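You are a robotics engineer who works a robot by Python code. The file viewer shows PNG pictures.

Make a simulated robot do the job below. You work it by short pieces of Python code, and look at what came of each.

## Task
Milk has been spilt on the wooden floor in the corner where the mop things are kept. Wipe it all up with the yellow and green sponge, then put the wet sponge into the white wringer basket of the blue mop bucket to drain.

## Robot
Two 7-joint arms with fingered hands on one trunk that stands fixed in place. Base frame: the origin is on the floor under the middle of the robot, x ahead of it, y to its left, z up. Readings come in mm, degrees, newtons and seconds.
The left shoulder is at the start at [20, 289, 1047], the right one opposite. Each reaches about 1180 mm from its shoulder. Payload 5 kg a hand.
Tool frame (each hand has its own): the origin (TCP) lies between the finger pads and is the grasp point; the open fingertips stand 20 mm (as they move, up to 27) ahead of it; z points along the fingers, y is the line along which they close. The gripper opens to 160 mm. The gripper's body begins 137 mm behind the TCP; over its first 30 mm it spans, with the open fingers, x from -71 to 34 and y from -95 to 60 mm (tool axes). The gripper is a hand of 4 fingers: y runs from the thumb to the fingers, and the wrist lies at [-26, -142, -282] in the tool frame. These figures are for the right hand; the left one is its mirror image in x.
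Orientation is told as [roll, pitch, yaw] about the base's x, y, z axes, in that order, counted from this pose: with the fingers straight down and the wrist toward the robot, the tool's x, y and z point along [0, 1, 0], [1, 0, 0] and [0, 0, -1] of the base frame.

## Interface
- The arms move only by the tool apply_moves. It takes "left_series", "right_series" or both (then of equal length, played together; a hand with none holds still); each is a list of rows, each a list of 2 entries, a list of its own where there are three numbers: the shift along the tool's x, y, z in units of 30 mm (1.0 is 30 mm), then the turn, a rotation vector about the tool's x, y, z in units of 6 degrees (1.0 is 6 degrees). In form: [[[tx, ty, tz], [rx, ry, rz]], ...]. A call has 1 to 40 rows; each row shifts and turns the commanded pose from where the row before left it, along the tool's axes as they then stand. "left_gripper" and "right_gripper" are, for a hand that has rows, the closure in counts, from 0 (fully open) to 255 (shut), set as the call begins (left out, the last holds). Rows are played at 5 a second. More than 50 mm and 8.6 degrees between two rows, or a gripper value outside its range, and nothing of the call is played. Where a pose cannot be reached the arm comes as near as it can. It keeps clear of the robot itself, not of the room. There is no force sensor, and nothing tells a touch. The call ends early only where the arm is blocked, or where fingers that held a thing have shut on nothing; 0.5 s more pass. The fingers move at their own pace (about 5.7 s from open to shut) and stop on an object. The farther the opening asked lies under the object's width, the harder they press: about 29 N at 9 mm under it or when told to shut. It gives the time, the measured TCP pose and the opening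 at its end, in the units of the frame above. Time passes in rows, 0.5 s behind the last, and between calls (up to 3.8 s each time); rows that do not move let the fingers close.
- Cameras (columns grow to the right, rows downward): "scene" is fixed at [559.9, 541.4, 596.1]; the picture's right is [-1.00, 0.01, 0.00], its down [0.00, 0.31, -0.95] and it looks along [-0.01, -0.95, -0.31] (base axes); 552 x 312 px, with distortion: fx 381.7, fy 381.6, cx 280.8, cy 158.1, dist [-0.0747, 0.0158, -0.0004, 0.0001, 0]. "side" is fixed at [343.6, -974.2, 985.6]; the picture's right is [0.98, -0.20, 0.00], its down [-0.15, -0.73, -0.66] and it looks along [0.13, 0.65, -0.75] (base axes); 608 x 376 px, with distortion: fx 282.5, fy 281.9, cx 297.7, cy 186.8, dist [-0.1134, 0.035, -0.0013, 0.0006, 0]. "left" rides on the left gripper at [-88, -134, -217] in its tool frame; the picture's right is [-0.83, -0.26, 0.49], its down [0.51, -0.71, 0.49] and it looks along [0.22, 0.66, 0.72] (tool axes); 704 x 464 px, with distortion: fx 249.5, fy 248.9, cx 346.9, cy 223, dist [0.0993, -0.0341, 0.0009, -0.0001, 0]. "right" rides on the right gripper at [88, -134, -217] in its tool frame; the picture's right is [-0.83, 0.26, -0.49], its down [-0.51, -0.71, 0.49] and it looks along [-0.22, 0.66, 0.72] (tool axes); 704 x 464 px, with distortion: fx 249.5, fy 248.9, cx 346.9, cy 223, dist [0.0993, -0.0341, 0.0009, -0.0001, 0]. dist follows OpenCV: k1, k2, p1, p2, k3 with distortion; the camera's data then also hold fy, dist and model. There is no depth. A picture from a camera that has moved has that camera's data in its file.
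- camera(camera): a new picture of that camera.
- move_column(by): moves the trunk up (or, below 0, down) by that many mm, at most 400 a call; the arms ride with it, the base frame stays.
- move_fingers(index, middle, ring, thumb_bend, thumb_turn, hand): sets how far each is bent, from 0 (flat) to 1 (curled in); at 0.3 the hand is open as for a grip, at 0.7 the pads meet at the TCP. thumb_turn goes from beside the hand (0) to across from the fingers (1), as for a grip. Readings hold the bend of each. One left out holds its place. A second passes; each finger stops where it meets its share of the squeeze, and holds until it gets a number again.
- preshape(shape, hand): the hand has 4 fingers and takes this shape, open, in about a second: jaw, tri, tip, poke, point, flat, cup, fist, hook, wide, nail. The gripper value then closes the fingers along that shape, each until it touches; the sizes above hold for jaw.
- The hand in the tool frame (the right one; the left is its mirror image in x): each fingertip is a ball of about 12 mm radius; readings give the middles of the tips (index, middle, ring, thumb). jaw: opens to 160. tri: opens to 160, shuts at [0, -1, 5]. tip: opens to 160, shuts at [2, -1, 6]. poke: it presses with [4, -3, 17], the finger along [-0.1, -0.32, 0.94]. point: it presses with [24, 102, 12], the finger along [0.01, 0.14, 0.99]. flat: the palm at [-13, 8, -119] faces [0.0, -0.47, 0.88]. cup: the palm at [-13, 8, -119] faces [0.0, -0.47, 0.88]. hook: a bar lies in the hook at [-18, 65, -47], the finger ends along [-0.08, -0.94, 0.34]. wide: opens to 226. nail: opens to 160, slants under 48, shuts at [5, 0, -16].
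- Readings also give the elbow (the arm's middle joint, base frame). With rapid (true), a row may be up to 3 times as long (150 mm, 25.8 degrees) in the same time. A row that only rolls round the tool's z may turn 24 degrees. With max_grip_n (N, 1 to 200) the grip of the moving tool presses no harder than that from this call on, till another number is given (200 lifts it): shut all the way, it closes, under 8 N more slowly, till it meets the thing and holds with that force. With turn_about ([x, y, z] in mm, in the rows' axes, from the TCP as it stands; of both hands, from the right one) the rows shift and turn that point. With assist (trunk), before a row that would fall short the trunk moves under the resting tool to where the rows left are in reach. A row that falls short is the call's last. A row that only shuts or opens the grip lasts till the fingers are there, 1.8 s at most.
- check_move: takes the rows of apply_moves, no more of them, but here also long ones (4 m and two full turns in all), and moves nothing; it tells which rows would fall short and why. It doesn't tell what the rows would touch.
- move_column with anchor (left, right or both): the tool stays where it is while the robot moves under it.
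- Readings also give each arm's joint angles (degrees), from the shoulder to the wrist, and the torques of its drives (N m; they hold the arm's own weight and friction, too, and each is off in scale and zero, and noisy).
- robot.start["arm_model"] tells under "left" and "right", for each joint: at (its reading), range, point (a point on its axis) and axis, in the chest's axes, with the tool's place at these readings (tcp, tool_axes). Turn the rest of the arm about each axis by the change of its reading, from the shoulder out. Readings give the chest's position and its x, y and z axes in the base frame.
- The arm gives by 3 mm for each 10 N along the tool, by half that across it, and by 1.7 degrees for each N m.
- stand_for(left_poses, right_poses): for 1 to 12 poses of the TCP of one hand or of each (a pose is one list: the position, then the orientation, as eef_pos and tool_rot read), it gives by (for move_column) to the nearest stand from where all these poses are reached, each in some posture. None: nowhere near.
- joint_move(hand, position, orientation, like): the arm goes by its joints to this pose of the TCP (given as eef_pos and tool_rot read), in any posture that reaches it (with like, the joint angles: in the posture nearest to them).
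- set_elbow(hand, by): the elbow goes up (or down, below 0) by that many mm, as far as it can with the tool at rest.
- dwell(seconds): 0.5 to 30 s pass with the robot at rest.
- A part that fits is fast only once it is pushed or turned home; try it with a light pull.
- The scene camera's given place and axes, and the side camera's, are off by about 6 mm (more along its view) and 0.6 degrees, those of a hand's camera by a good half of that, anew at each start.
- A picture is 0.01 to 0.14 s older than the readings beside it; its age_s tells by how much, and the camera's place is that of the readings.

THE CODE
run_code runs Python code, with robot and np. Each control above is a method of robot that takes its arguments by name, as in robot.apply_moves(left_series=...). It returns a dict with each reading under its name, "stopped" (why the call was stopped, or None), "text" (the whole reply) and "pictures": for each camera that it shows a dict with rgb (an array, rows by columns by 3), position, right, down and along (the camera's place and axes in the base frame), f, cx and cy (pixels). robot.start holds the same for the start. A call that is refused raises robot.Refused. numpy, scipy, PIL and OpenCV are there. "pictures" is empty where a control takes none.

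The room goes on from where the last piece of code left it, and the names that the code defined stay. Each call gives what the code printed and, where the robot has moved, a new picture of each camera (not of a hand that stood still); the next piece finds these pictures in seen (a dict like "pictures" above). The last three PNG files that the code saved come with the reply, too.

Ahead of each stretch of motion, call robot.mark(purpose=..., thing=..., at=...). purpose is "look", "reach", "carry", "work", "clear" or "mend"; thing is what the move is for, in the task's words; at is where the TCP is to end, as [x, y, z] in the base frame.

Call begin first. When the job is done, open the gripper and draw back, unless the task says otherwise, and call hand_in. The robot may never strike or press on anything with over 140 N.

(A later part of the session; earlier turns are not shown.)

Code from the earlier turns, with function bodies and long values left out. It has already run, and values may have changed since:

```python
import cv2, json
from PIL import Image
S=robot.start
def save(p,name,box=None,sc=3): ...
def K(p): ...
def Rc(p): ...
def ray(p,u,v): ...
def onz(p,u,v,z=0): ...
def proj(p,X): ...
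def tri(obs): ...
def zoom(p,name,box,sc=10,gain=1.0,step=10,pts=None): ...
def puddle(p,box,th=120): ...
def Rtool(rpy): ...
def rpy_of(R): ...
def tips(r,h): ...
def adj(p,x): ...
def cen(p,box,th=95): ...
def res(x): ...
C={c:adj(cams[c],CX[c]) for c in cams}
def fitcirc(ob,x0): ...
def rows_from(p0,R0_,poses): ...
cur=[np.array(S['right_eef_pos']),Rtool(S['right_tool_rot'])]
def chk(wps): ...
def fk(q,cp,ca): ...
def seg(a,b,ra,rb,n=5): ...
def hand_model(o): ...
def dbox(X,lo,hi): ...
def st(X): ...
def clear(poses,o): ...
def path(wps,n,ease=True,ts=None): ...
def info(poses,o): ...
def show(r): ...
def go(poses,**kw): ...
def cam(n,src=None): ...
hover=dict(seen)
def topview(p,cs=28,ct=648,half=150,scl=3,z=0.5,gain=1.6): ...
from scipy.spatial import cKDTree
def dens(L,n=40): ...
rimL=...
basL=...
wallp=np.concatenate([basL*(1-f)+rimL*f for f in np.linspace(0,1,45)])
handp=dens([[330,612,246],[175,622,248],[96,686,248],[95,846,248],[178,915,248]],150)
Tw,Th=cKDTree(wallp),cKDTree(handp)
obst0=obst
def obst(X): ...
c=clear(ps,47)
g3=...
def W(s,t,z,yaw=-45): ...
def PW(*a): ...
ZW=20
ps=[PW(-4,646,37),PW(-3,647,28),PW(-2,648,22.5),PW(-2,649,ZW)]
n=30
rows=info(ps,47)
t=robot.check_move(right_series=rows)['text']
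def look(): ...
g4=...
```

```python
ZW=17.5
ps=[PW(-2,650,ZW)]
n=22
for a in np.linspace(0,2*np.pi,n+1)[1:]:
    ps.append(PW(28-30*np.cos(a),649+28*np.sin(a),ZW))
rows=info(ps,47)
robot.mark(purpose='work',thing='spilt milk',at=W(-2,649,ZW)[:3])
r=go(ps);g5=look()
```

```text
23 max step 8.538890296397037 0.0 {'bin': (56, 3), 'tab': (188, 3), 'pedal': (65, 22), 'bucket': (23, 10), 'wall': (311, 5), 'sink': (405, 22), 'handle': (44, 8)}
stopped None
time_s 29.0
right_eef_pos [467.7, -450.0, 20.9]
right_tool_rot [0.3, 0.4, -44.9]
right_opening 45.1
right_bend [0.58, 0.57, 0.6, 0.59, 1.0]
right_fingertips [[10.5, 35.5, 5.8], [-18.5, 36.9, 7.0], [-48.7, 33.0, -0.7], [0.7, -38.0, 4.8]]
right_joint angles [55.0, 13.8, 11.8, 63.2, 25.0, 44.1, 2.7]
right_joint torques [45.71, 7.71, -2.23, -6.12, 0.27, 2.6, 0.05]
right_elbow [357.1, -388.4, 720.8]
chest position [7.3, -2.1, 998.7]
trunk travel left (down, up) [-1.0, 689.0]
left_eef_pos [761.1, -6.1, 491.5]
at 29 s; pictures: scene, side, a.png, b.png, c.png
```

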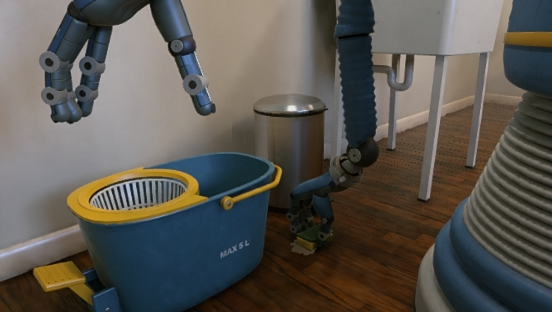

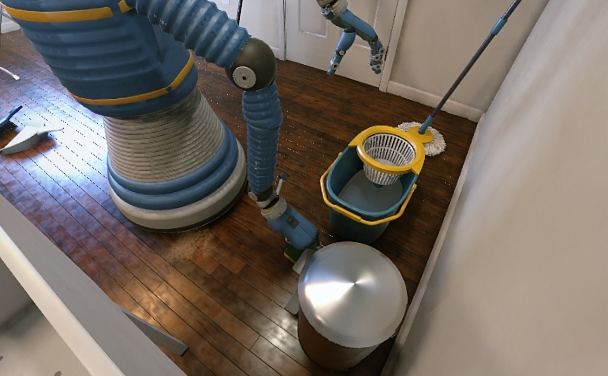

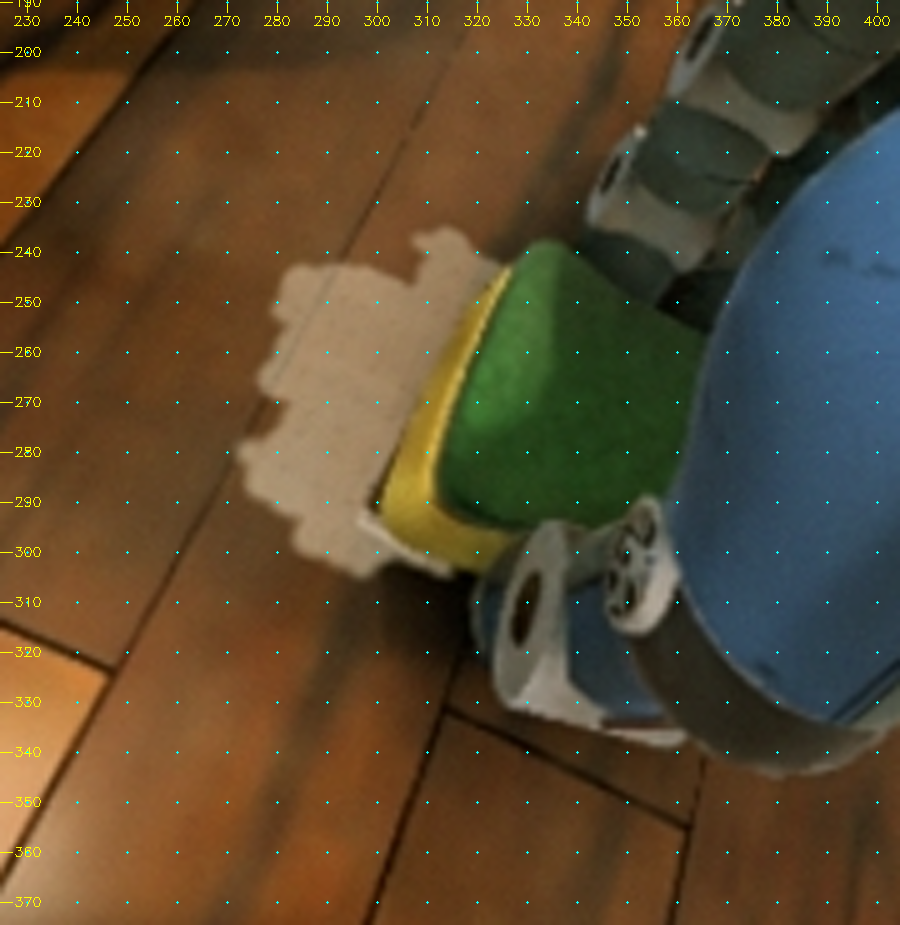

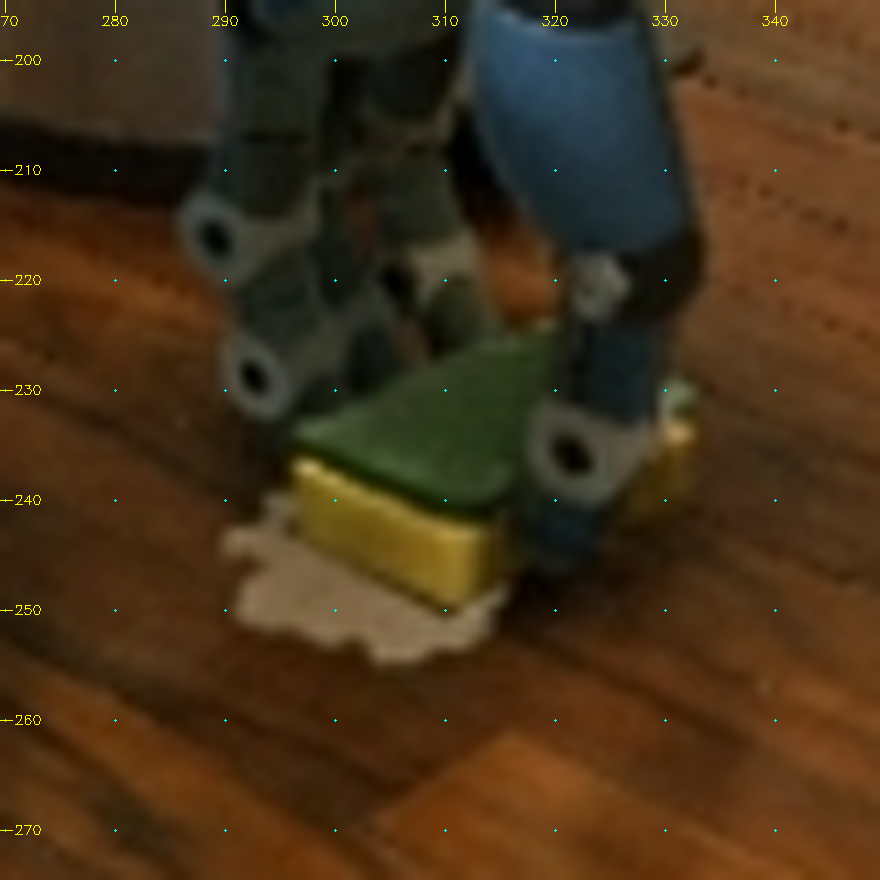

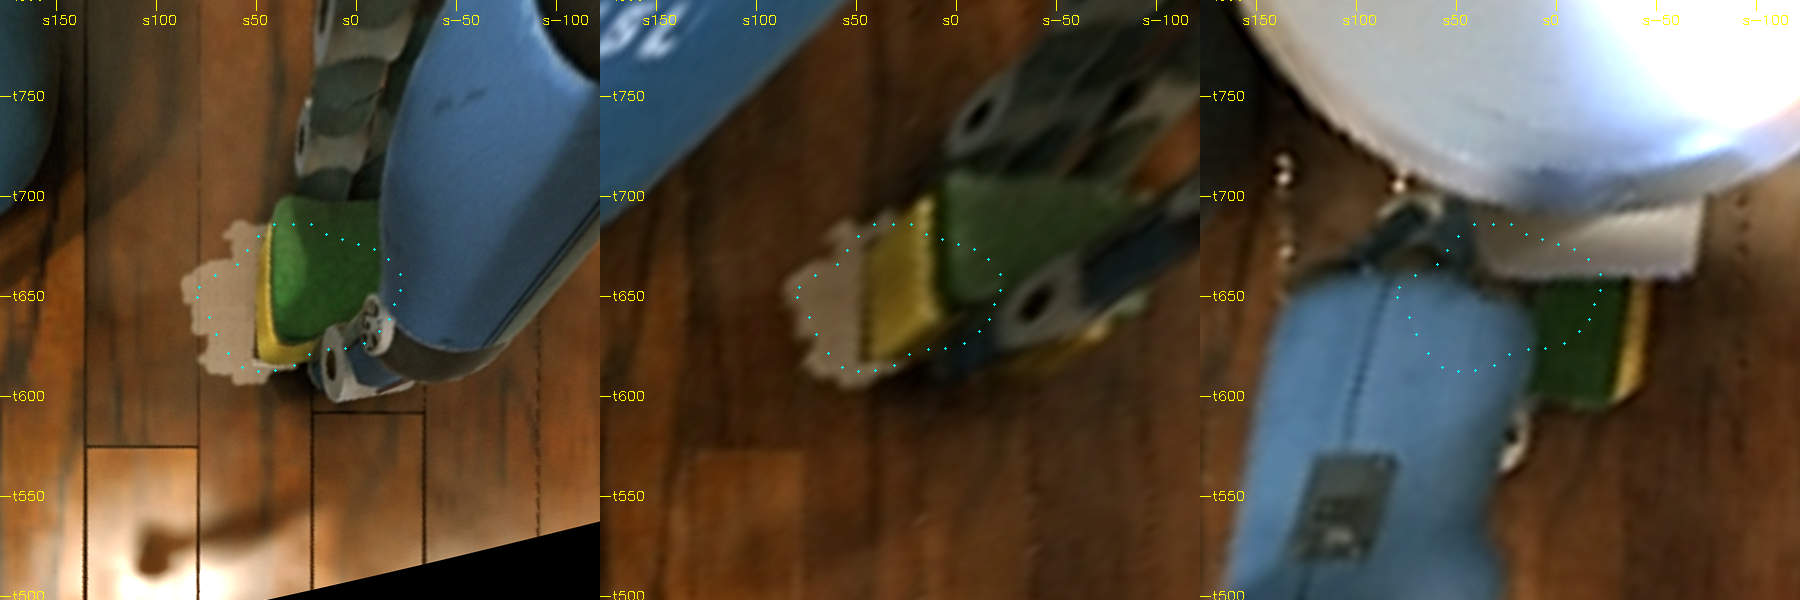

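```python
def film(g):
    im=g['scene']['rgb'].astype(float)
    return im[248:251,295:301].mean((0,1)), im[257:262,290:302].mean((0,1))
for g in (g3,g4,g5): print(film(g))
ZW=18.2
n=40;ps=[]
for a in np.linspace(0,4*np.pi,n+1)[1:]:
    k=1-0.3*np.sin(a/4)
    ps.append(PW(28-30*k*np.cos(a),649+27*k*np.sin(a),ZW))
rows=info(ps,47)
robot.mark(purpose='work',thing='spilt milk',at=W(-2,649,ZW)[:3])
r=go(ps);g6=look();print(film(g6))
```

```text
(array([164.11, 157.44, 149.61]), array([34.62, 19.28,  5.18]))
(array([83.33, 70.83, 53.56]), array([33.58, 18.18,  5.23]))
(array([65.17, 52.89, 35.11]), array([33.75, 18.05,  4.87]))
40 max step 8.52682551792273 0.0 {'bin': (58, 1), 'tab': (190, 1), 'pedal': (65, 39), 'bucket': (29, 8), 'wall': (315, 4), 'sink': (405, 39), 'handle': (47, 6)}
stopped None
time_s 37.6
right_eef_pos [468.6, -452.6, 21.5]
right_tool_rot [0.2, 0.2, -45.0]
right_opening 45.1
right_bend [0.58, 0.57, 0.6, 0.59, 1.0]
right_fingertips [[10.1, 36.9, 6.7], [-18.5, 36.9, 7.0], [-48.7, 33.0, -0.7], [1.1, -37.3, 4.6]]
right_joint angles [55.1, 13.2, 10.7, 63.1, 25.7, 44.0, 3.3]
right_joint torques [46.61, 7.34, -2.13, -4.39, 0.03, 2.53, 0.15]
right_elbow [358.2, -385.7, 721.2]
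chest position [7.5, -2.2, 998.7]
trunk travel left (down, up) [-1.0, 689.0]
left_eef_pos [761.1, -6.0, 491.5]
(array([45.83, 32.39, 16.33]), array([33.42, 17.83,  4.7 ]))
at 38 s; pictures: scene, side, a.png, b.png, c.png
```

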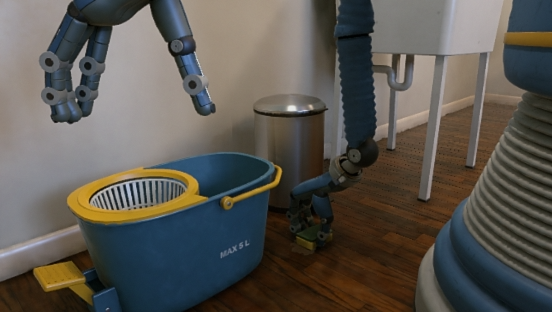

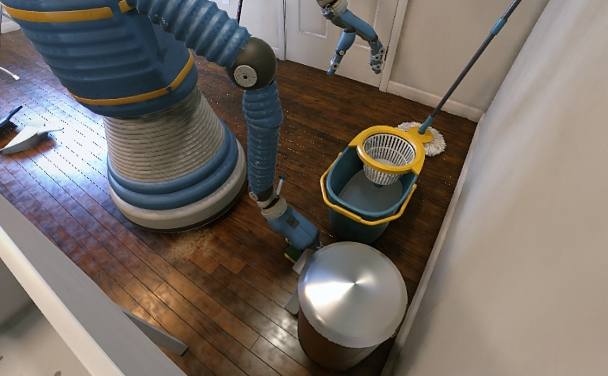

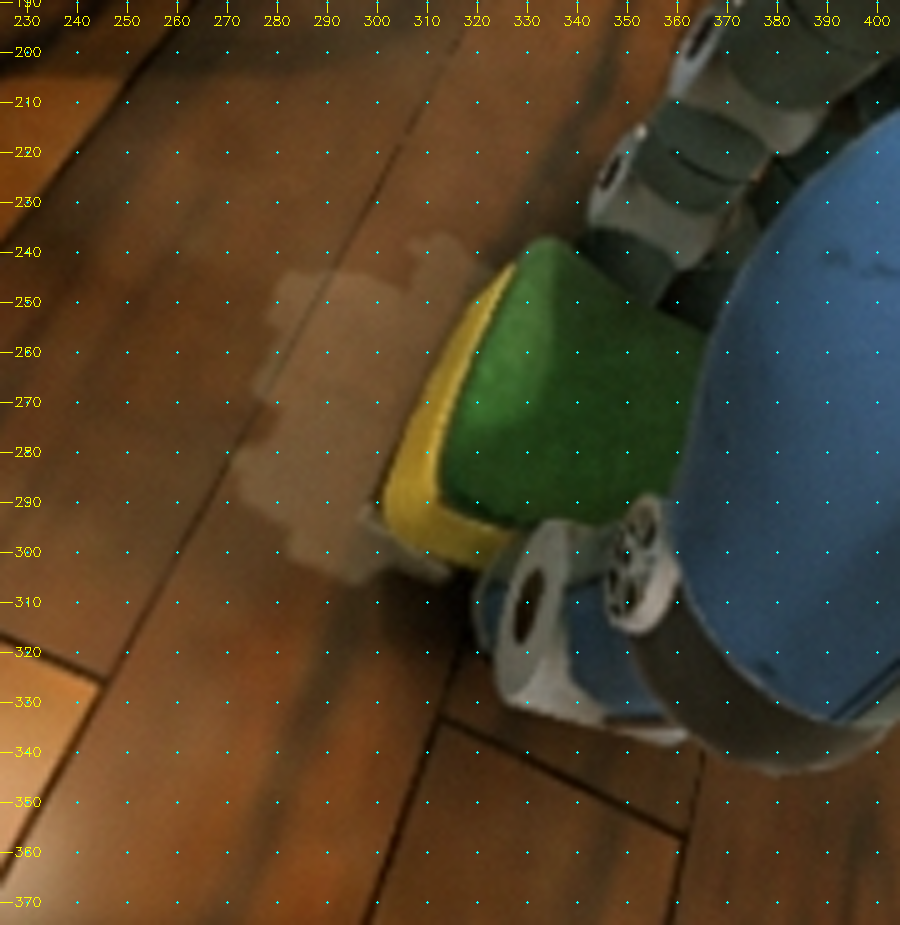

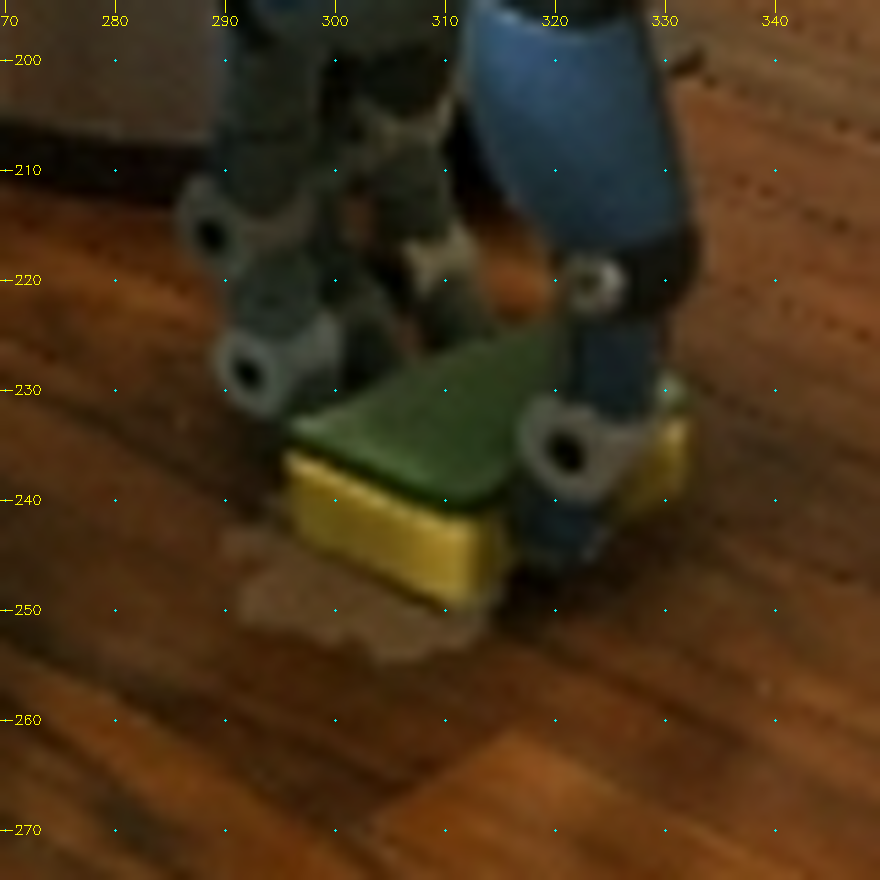

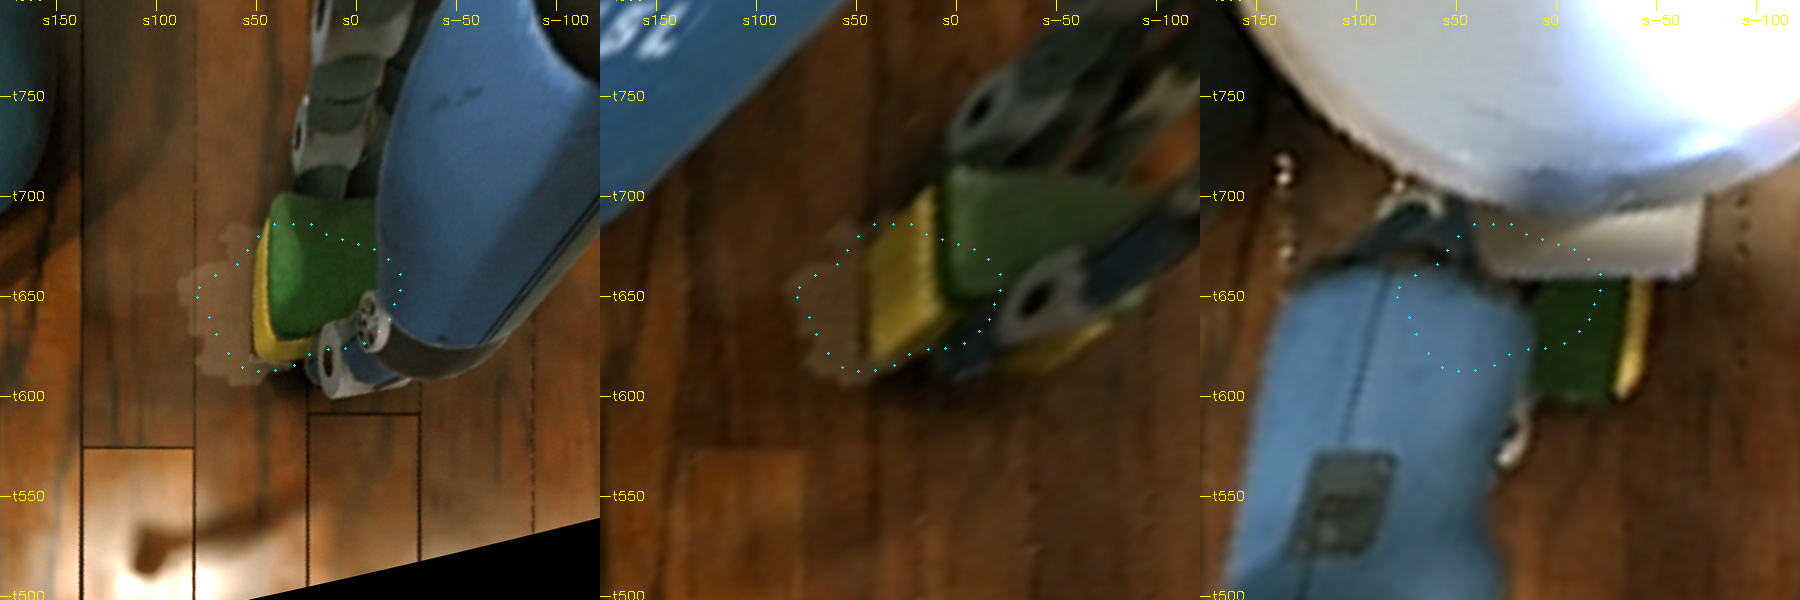

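```python
n=40;ps=[]
for a in np.linspace(0,6*np.pi,n+1)[1:]:
    k=1-0.3*np.sin(a/6)
    ps.append(PW(28-30*k*np.cos(a),649+26*k*np.sin(a),ZW))
rows=info(ps,47)
robot.mark(purpose='work',thing='spilt milk',at=W(-2,649,ZW)[:3])
r=go(ps);g7=look();print(film(g7))
```

```text
40 max step 13.019034287317407 0.0 {'bin': (59, 1), 'tab': (190, 1), 'pedal': (65, 39), 'bucket': (27, 5), 'wall': (315, 2), 'sink': (405, 39), 'handle': (47, 4)}
stopped None
time_s 46.2
right_eef_pos [468.2, -453.0, 21.5]
right_tool_rot [0.2, 0.2, -45.0]
right_opening 45.1
right_bend [0.58, 0.57, 0.6, 0.59, 1.0]
right_fingertips [[10.1, 36.9, 6.7], [-18.5, 36.9, 7.0], [-48.7, 33.0, -0.7], [1.1, -37.3, 4.6]]
right_joint angles [55.2, 12.5, 9.4, 63.1, 26.1, 43.7, 4.5]
right_joint torques [46.07, 6.76, -2.42, -5.05, 0.14, 2.42, 0.07]
right_elbow [356.9, -380.6, 722.0]
chest position [7.5, -2.2, 998.7]
trunk travel left (down, up) [-1.0, 689.0]
left_eef_pos [761.0, -6.1, 491.4]
(array([36.5 , 22.11,  7.06]), array([33.93, 17.95,  4.72]))
at 46 s; pictures: scene, side, a.png, b.png, c.png
```

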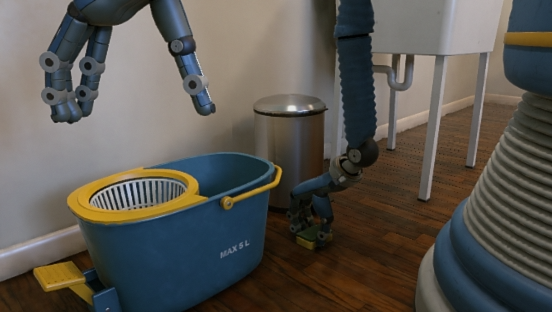

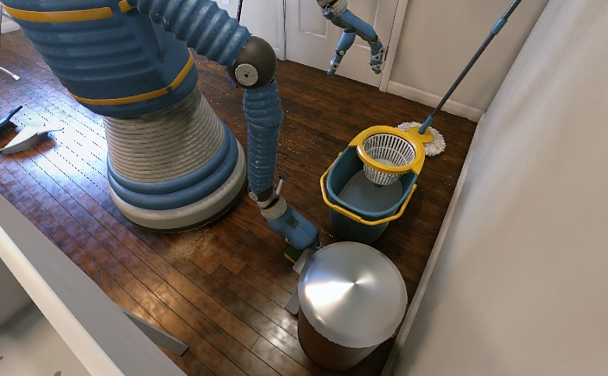

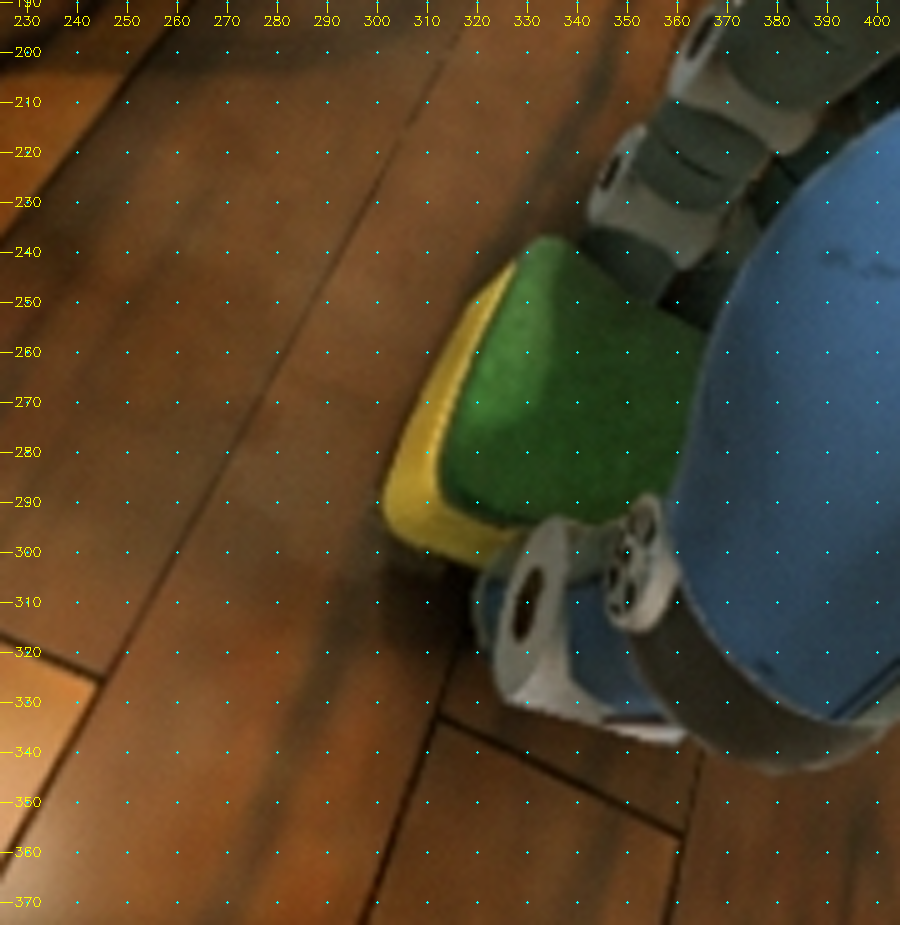

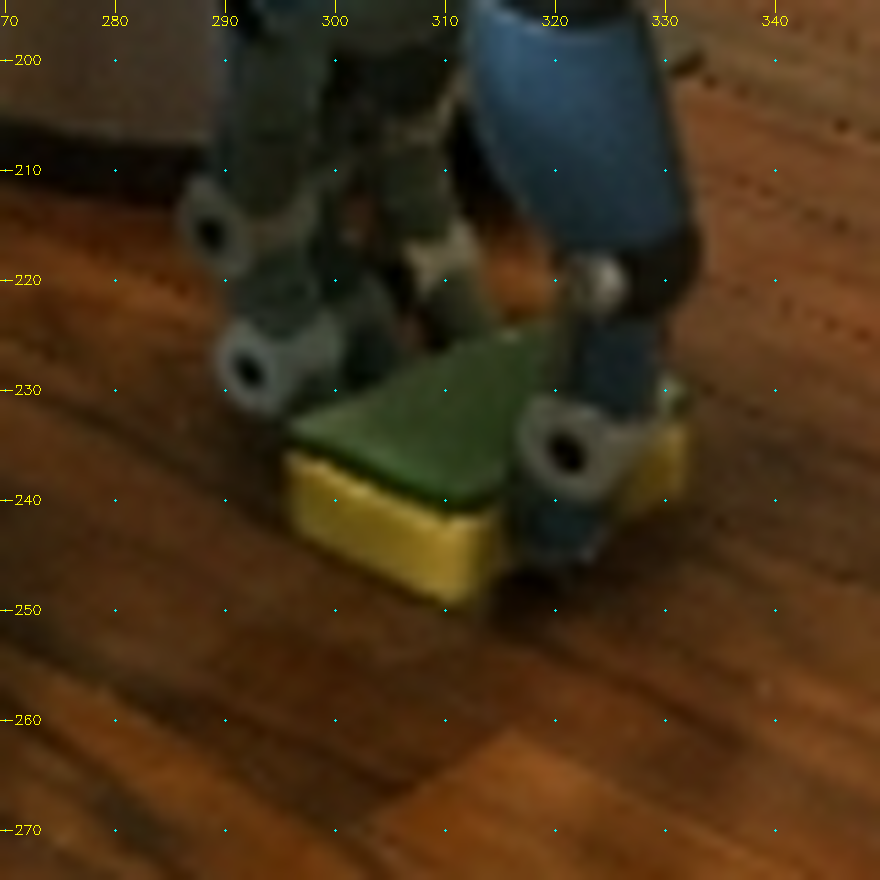

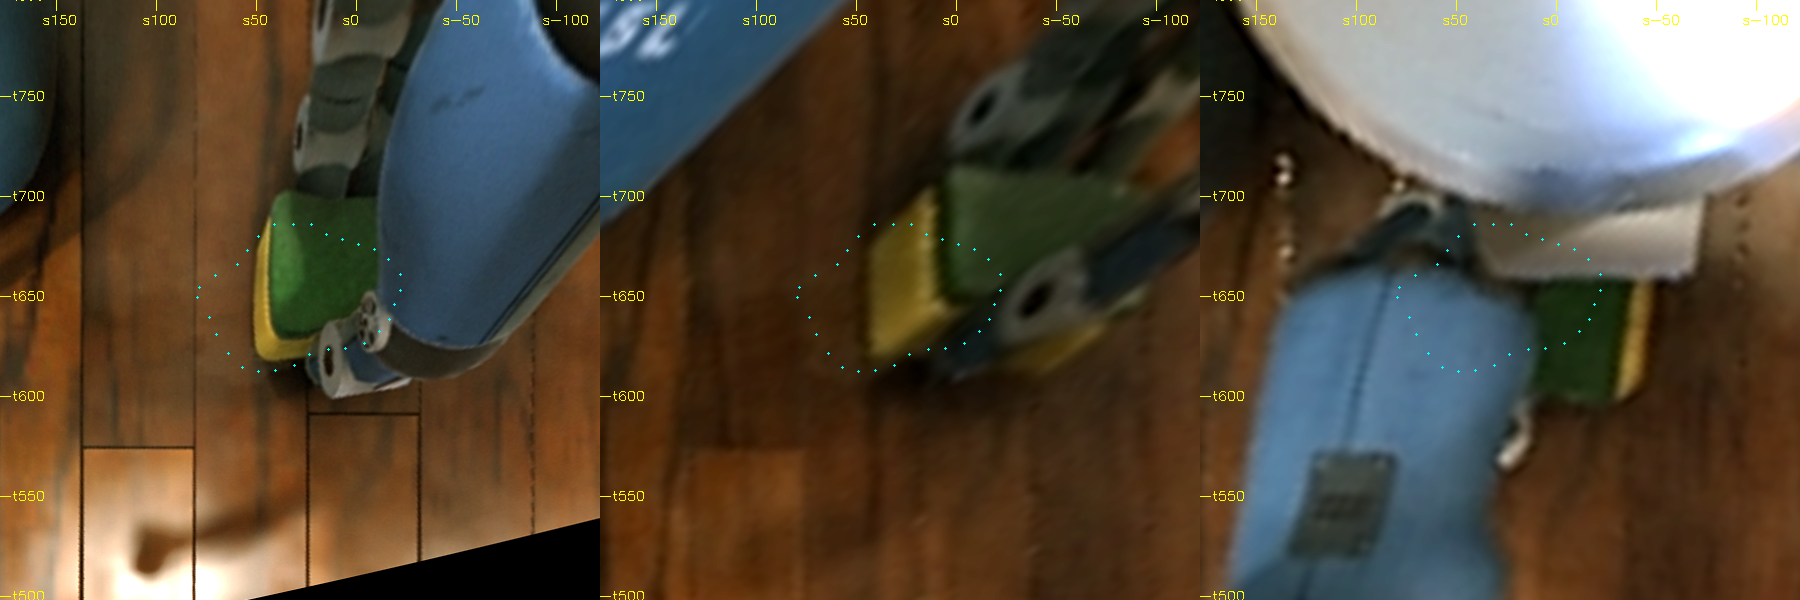

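```python
cs_,cr_,cd_=cam('scene',g7),cam('right',g7),cam('side',g7)
def totool(X,r): return (np.array(X)-r['right_eef_pos'])@Rtool(r['right_tool_rot'])
for n,a,b in [('thIP',(321.2,235.8),(330.3,310.3)),('thMP',(324,220.5),(351,303)),('iDIP',(292.2,228),(347.5,224)),('iPIP',(288.8,215.5),(366,193))]:
    X,e=tri([(cs_,*a),(cr_,*b)]);print(n,totool(X,r),e)
# left hand (open) at start as seen side-on
def onplane_y(p,u,v,y):
    d=ray(p,u,v);o=p['position'];return o+d*(y-o[1])/d[1]
def ltool(X): return (X-S['left_eef_pos'])@Rtool(S['left_tool_rot'])
for n,uv,xx in [('ring PIP',(41.7,21.3),68),('ring DIP',(42.7,57.5),65),('idx PIP',(82,29.5),-2),('idx DIP',(76.5,59),1),('th IP',(189.3,49),14),('th MP',(173,8),14)]:
    print(n,ltool(onplane_y(C['sc'],*uv,-4.8+xx)))
for n,a,b in [('r ring PIP',(322,45),(293.7,171.6)),('r th IP',(394,61),(217,177))]:
    print(n,totool(tri([(C['sc'],*a),(C['sd'],*b)])[0],S))
H,rr=hand_model(45);Hw=H@Rtool(r['right_tool_rot']).T+r['right_eef_pos']
def drawmodel(p,name,box,scl,Hw,rr,gain=2.2):
    zoom(p,name,box,scl,gain,20);im=np.array(Image.open(name))
    for X,q in zip(Hw,rr):
        u,v=proj(p,X)[0];d=(X-p['position'])@p['along']
        cv2.circle(im,(int((u-box[0]+.5)*scl),int((v-box[1]+.5)*scl)),int(q/d*p['f']*scl),(255,0,255),1)
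    Image.fromarray(im).save(name)
drawmodel(cs_,'a.png',(270,125,395,260),8,Hw,rr)
zoom(cam('scene',g7),'b.png',(20,0,240,130),5,1.8,20)
zoom(cam('left',hover),'c.png',(400,135,630,320),5,1.2,20)
```

```text
thIP [ 20.22 -56.72 -29.39] [array([-0.6, -0.2]), array([0.3, 2.5])]
thMP [ 30.06 -71.54 -86.34] [array([-0.8, -0.2]), array([0.5, 4. ])]
iDIP [ 29.04  43.01 -19.55] [array([0., 0.]), array([ 0. , -0.1])]
iPIP [ 34.77  52.53 -60.58] [array([-0.2, -0.3]), array([-0.5,  1. ])]
ring PIP [ 68.    86.17 -72.1 ]
ring DIP [ 65.    94.48 -29.04]
idx PIP [ -2.    71.54 -62.21]
idx DIP [  1.    84.08 -22.49]
th IP [ 14.   -80.69 -33.25]
th MP [ 14.   -62.77 -86.26]
r ring PIP [-65.08  92.9  -69.79]
r th IP [ -5.5  -85.45 -29.26]
at 46 s; pictures: a.png, b.png, c.png
```

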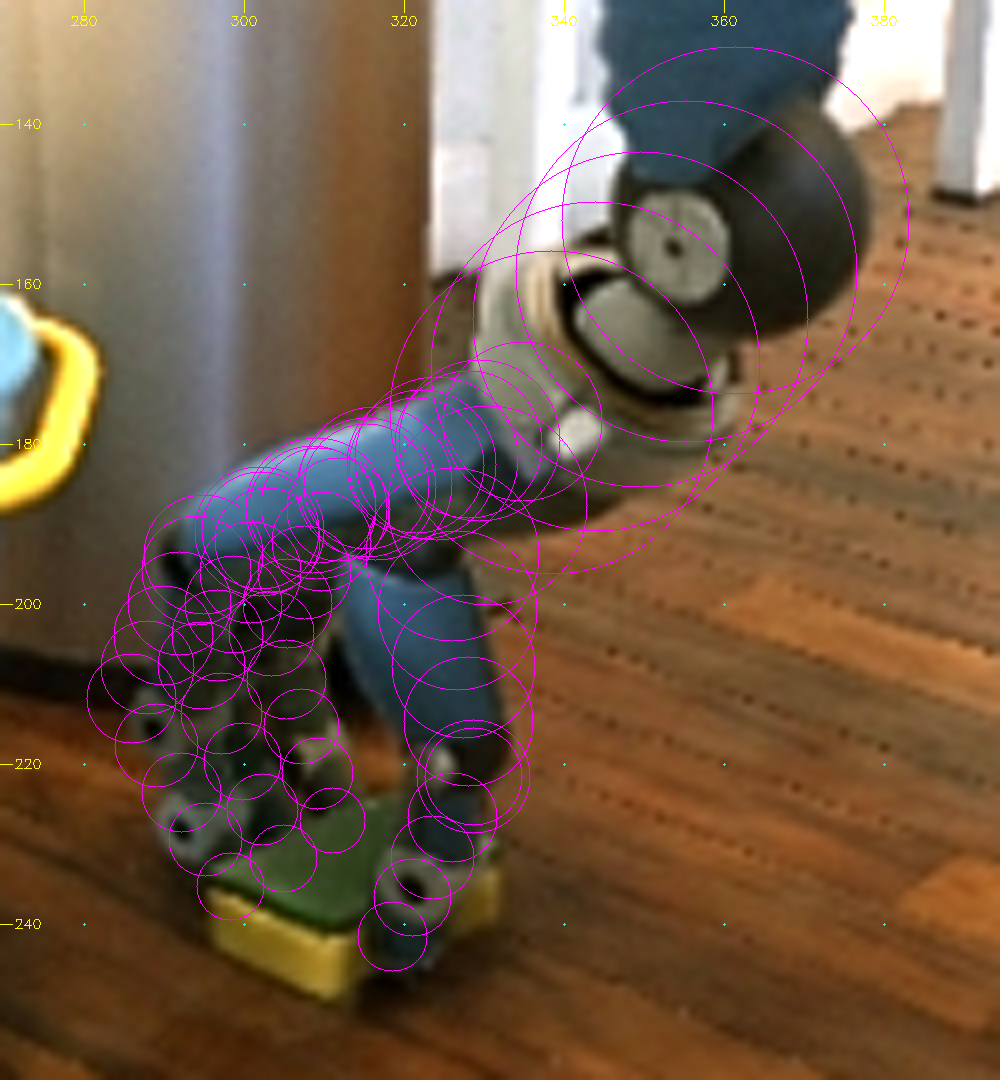

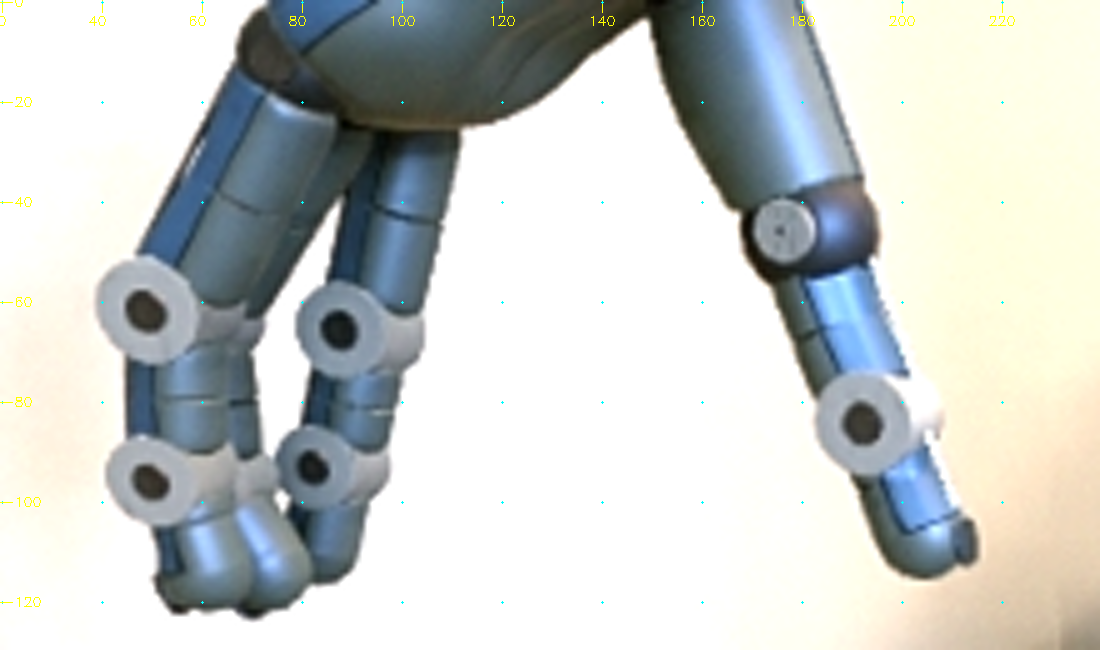

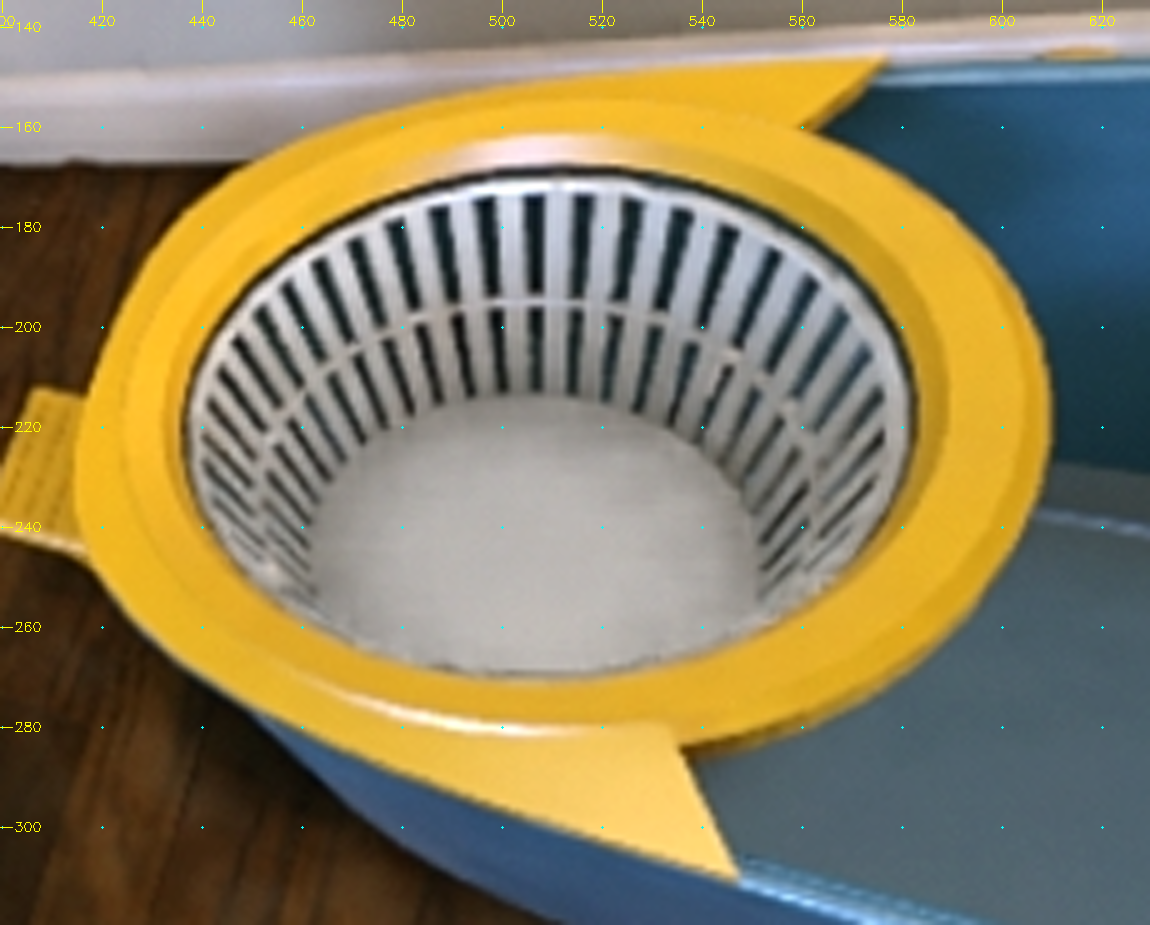

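```python
n=28;ps=[]
for a in np.linspace(0,4*np.pi,n+1)[1:]:
    k=1+0.12*np.sin(a/2)
    ps.append(PW(27-30*k*np.cos(a),649+28*k*np.sin(a),ZW))
keep=list(cur);cur[:]=list(ps[-1])
up=path([W(-4,640,70),W(0,600,200,-38),W(15,585,300,-30)],11)
cur[:]=keep
rows=info(ps+up,47)
t=robot.check_move(right_series=rows)['text'];print(t)
c=clear(ps+up,47)
if t.startswith('every') and min(v[0] for v in c.values())>17:
    robot.mark(purpose='work',thing='spilt milk',at=W(-3,649,ZW)[:3])
    r=go(ps)
    g8={n:robot.camera(camera=n)['pictures'][n] for n in ['right','scene','side']};print(film(g8))
    robot.mark(purpose='carry',thing='wet sponge',at=[860,-212,200])
    r=go(up);g9=look();print(film(g9))
```

```text
39 max step 32.74516486727318 2.5811411774216144 {'bin': (54, 1), 'tab': (123, 35), 'pedal': (64, 13), 'bucket': (21, 5), 'wall': (309, 3), 'sink': (390, 38), 'handle': (32, 34)}
every row is in reach
right fingertips at the last pose, as now bent (base frame): [[469.0, -403.0, 294.0], [454.0, -429.0, 294.0], [436.0, -452.0, 301.0], [400.0, -374.0, 296.0]]
stopped None
time_s 52.4
right_eef_pos [466.7, -452.3, 21.3]
right_tool_rot [0.2, 0.2, -45.0]
right_opening 45.1
right_bend [0.58, 0.57, 0.6, 0.59, 1.0]
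right_fingertips [[10.1, 36.9, 6.7], [-18.5, 36.9, 7.0], [-48.7, 33.0, -0.7], [1.1, -37.3, 4.6]]
right_joint angles [55.3, 11.8, 8.1, 63.3, 26.4, 43.4, 5.6]
right_joint torques [46.47, 6.86, -2.32, -4.95, 0.22, 2.49, 0.18]
right_elbow [358.2, -373.0, 721.3]
chest position [7.5, -2.2, 998.7]
trunk travel left (down, up) [-1.0, 689.0]
left_eef_pos [761.1, -6.1, 491.5]
(array([37.39, 21.83,  7.89]), array([33.5 , 18.  ,  4.83]))
stopped None
time_s 55.1
right_eef_pos [432.3, -394.2, 300.4]
right_tool_rot [-0.3, -0.4, -30.1]
right_opening 44.9
right_bend [0.57, 0.57, 0.6, 0.6, 1.0]
right_fingertips [[10.0, 37.9, 7.0], [-19.1, 37.7, 6.3], [-48.7, 33.0, -0.7], [0.1, -36.7, 5.1]]
right_joint angles [89.7, 13.7, 1.6, 119.0, 12.2, 66.6, 7.1]
right_joint torques [52.59, 2.33, 0.5, 4.41, -0.12, 2.48, 0.41]
right_elbow [453.7, -392.2, 960.8]
chest position [7.5, -1.8, 998.6]
trunk travel left (down, up) [-1.0, 689.0]
left_eef_pos [761.0, -6.0, 491.4]
(array([45.22, 28.  , 11.89]), array([43.43, 24.27,  8.08]))
at 55 s; pictures: scene, right, side, a.png, b.png, c.png
```

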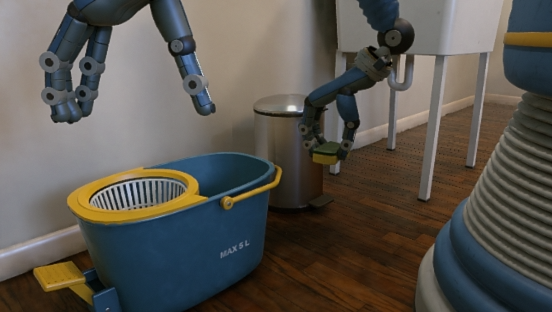

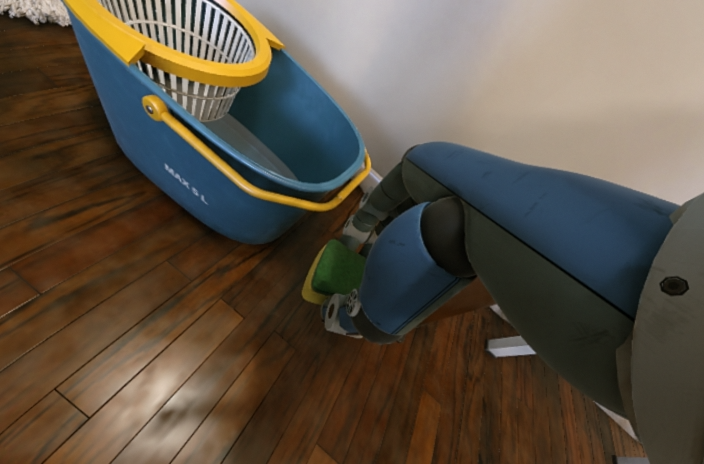

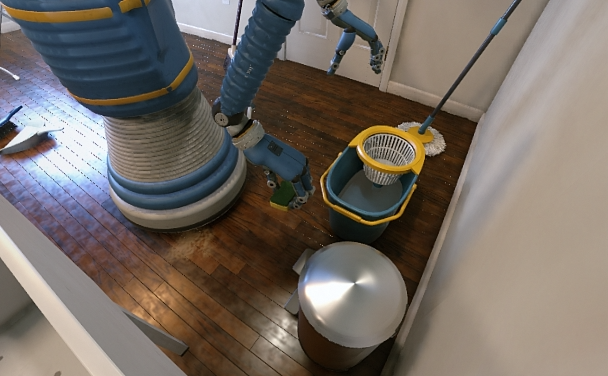

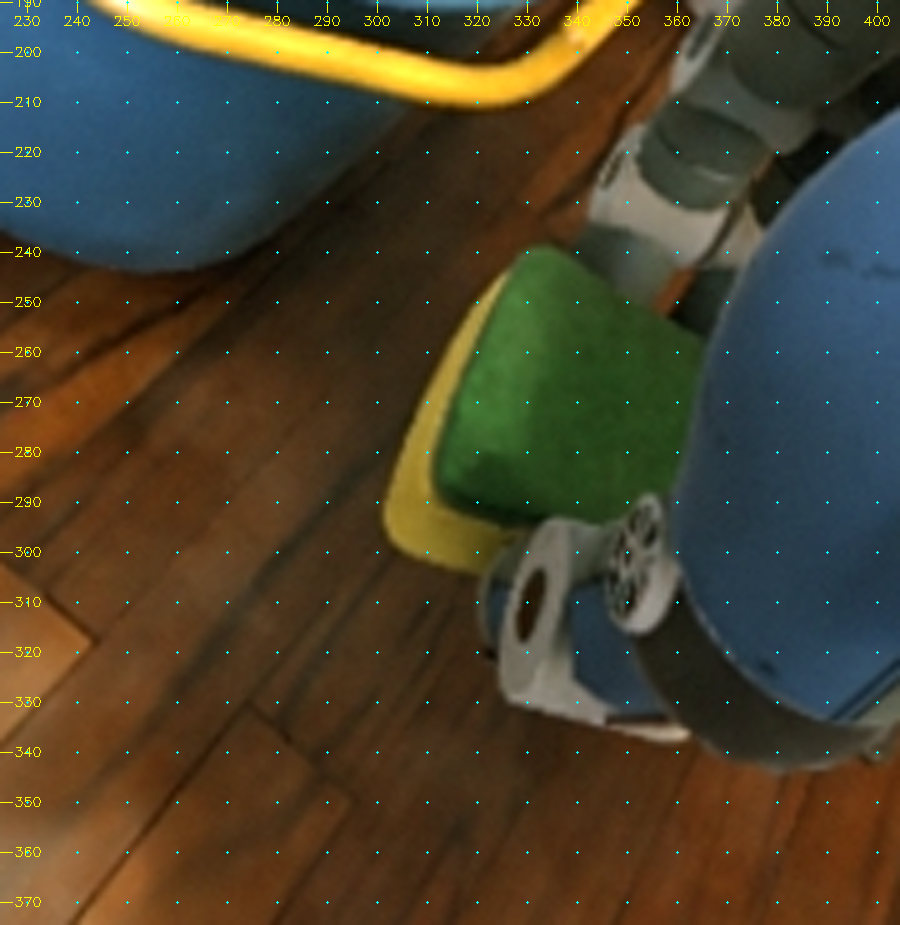

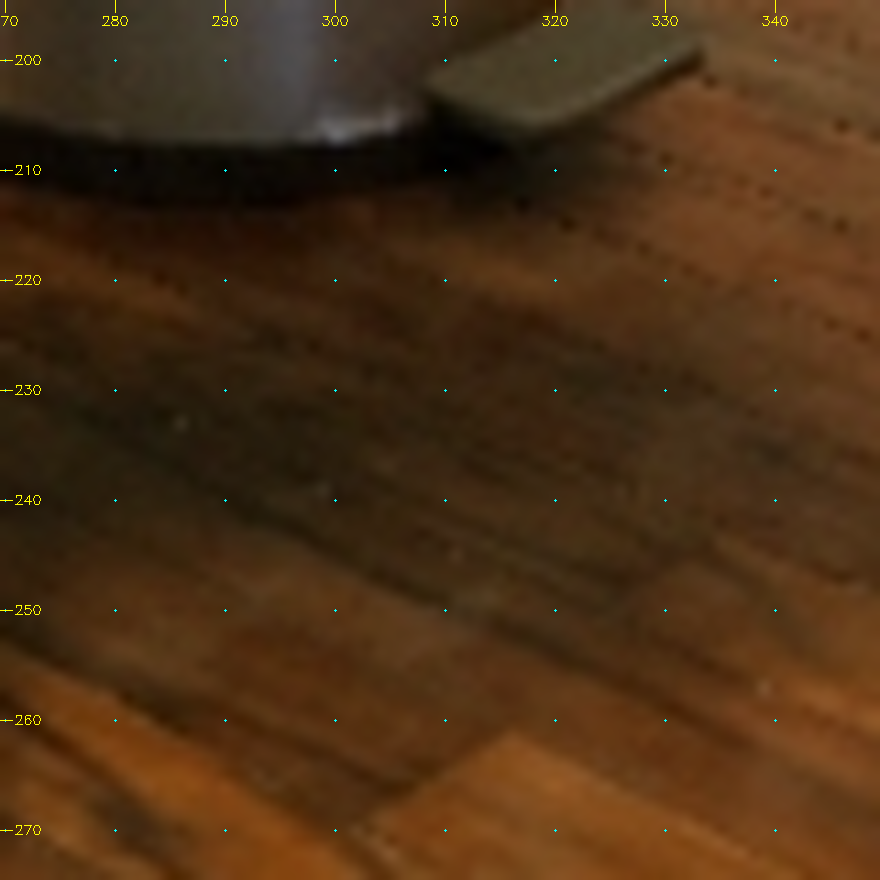

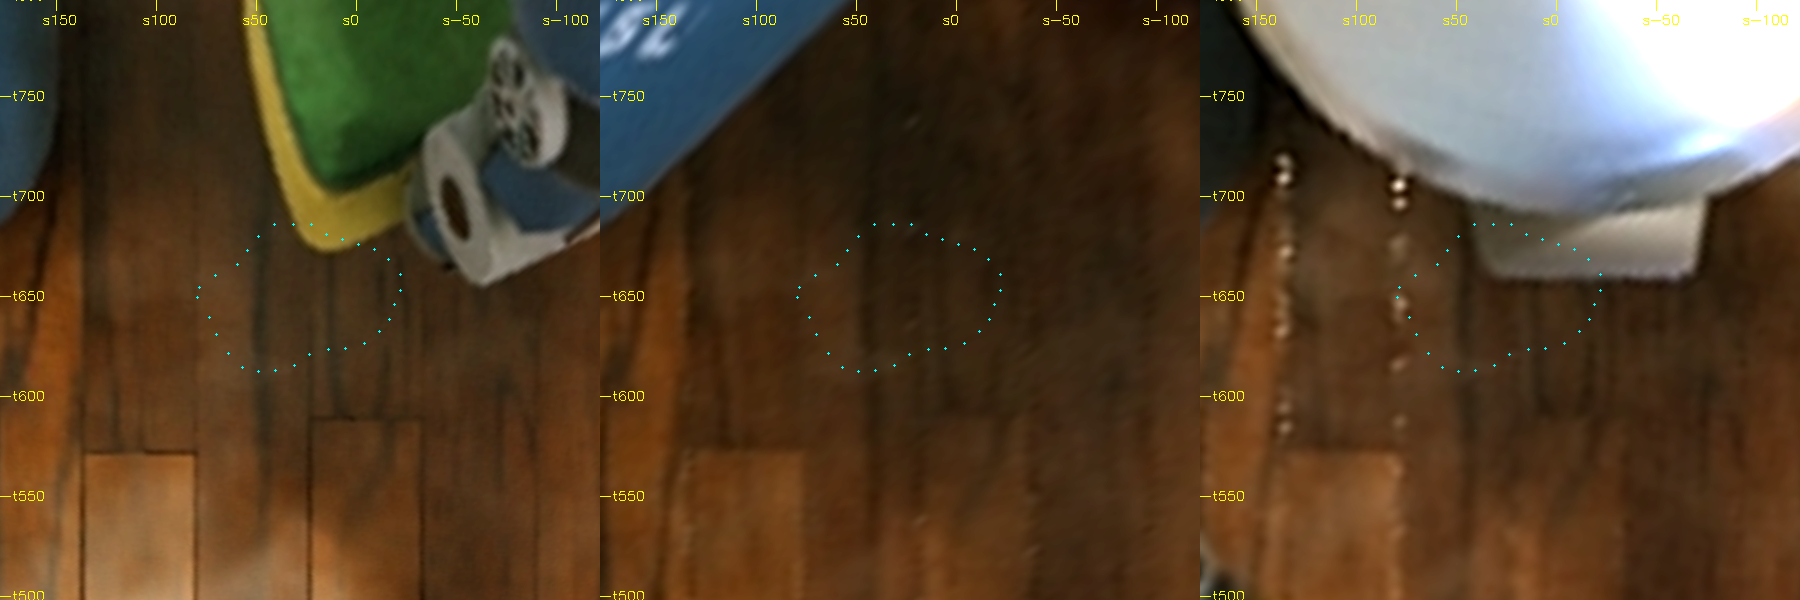

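```python
def avg(n,k=6):
    L=[robot.camera(camera=n)['pictures'][n] for _ in range(k)];p=dict(L[0]);p['rgb']=np.mean([q['rgb'] for q in L],0).astype('f4');return p
ga={n:avg(n) for n in ['right','scene','side']}
def blue(p,gain):
    q=dict(p);q['rgb']=np.repeat(cv2.GaussianBlur(p['rgb'][:,:,2].astype('f4'),(0,0),.7)[:,:,None],3,2);return topview(q,scl=2,half=130,gain=gain)
Image.fromarray(np.vstack([np.hstack([blue(cam('right',g),5) for g in (g6,g7,g8)]),np.hstack([blue(cam(n,ga),k) for n,k in [('right',6),('scene',12),('side',8)]])])).save('a.png')
zoom(cam('right',ga),'b.png',(60,0,300,150),5,1.3,20)
```

```text
at 55 s; pictures: a.png, b.png
```

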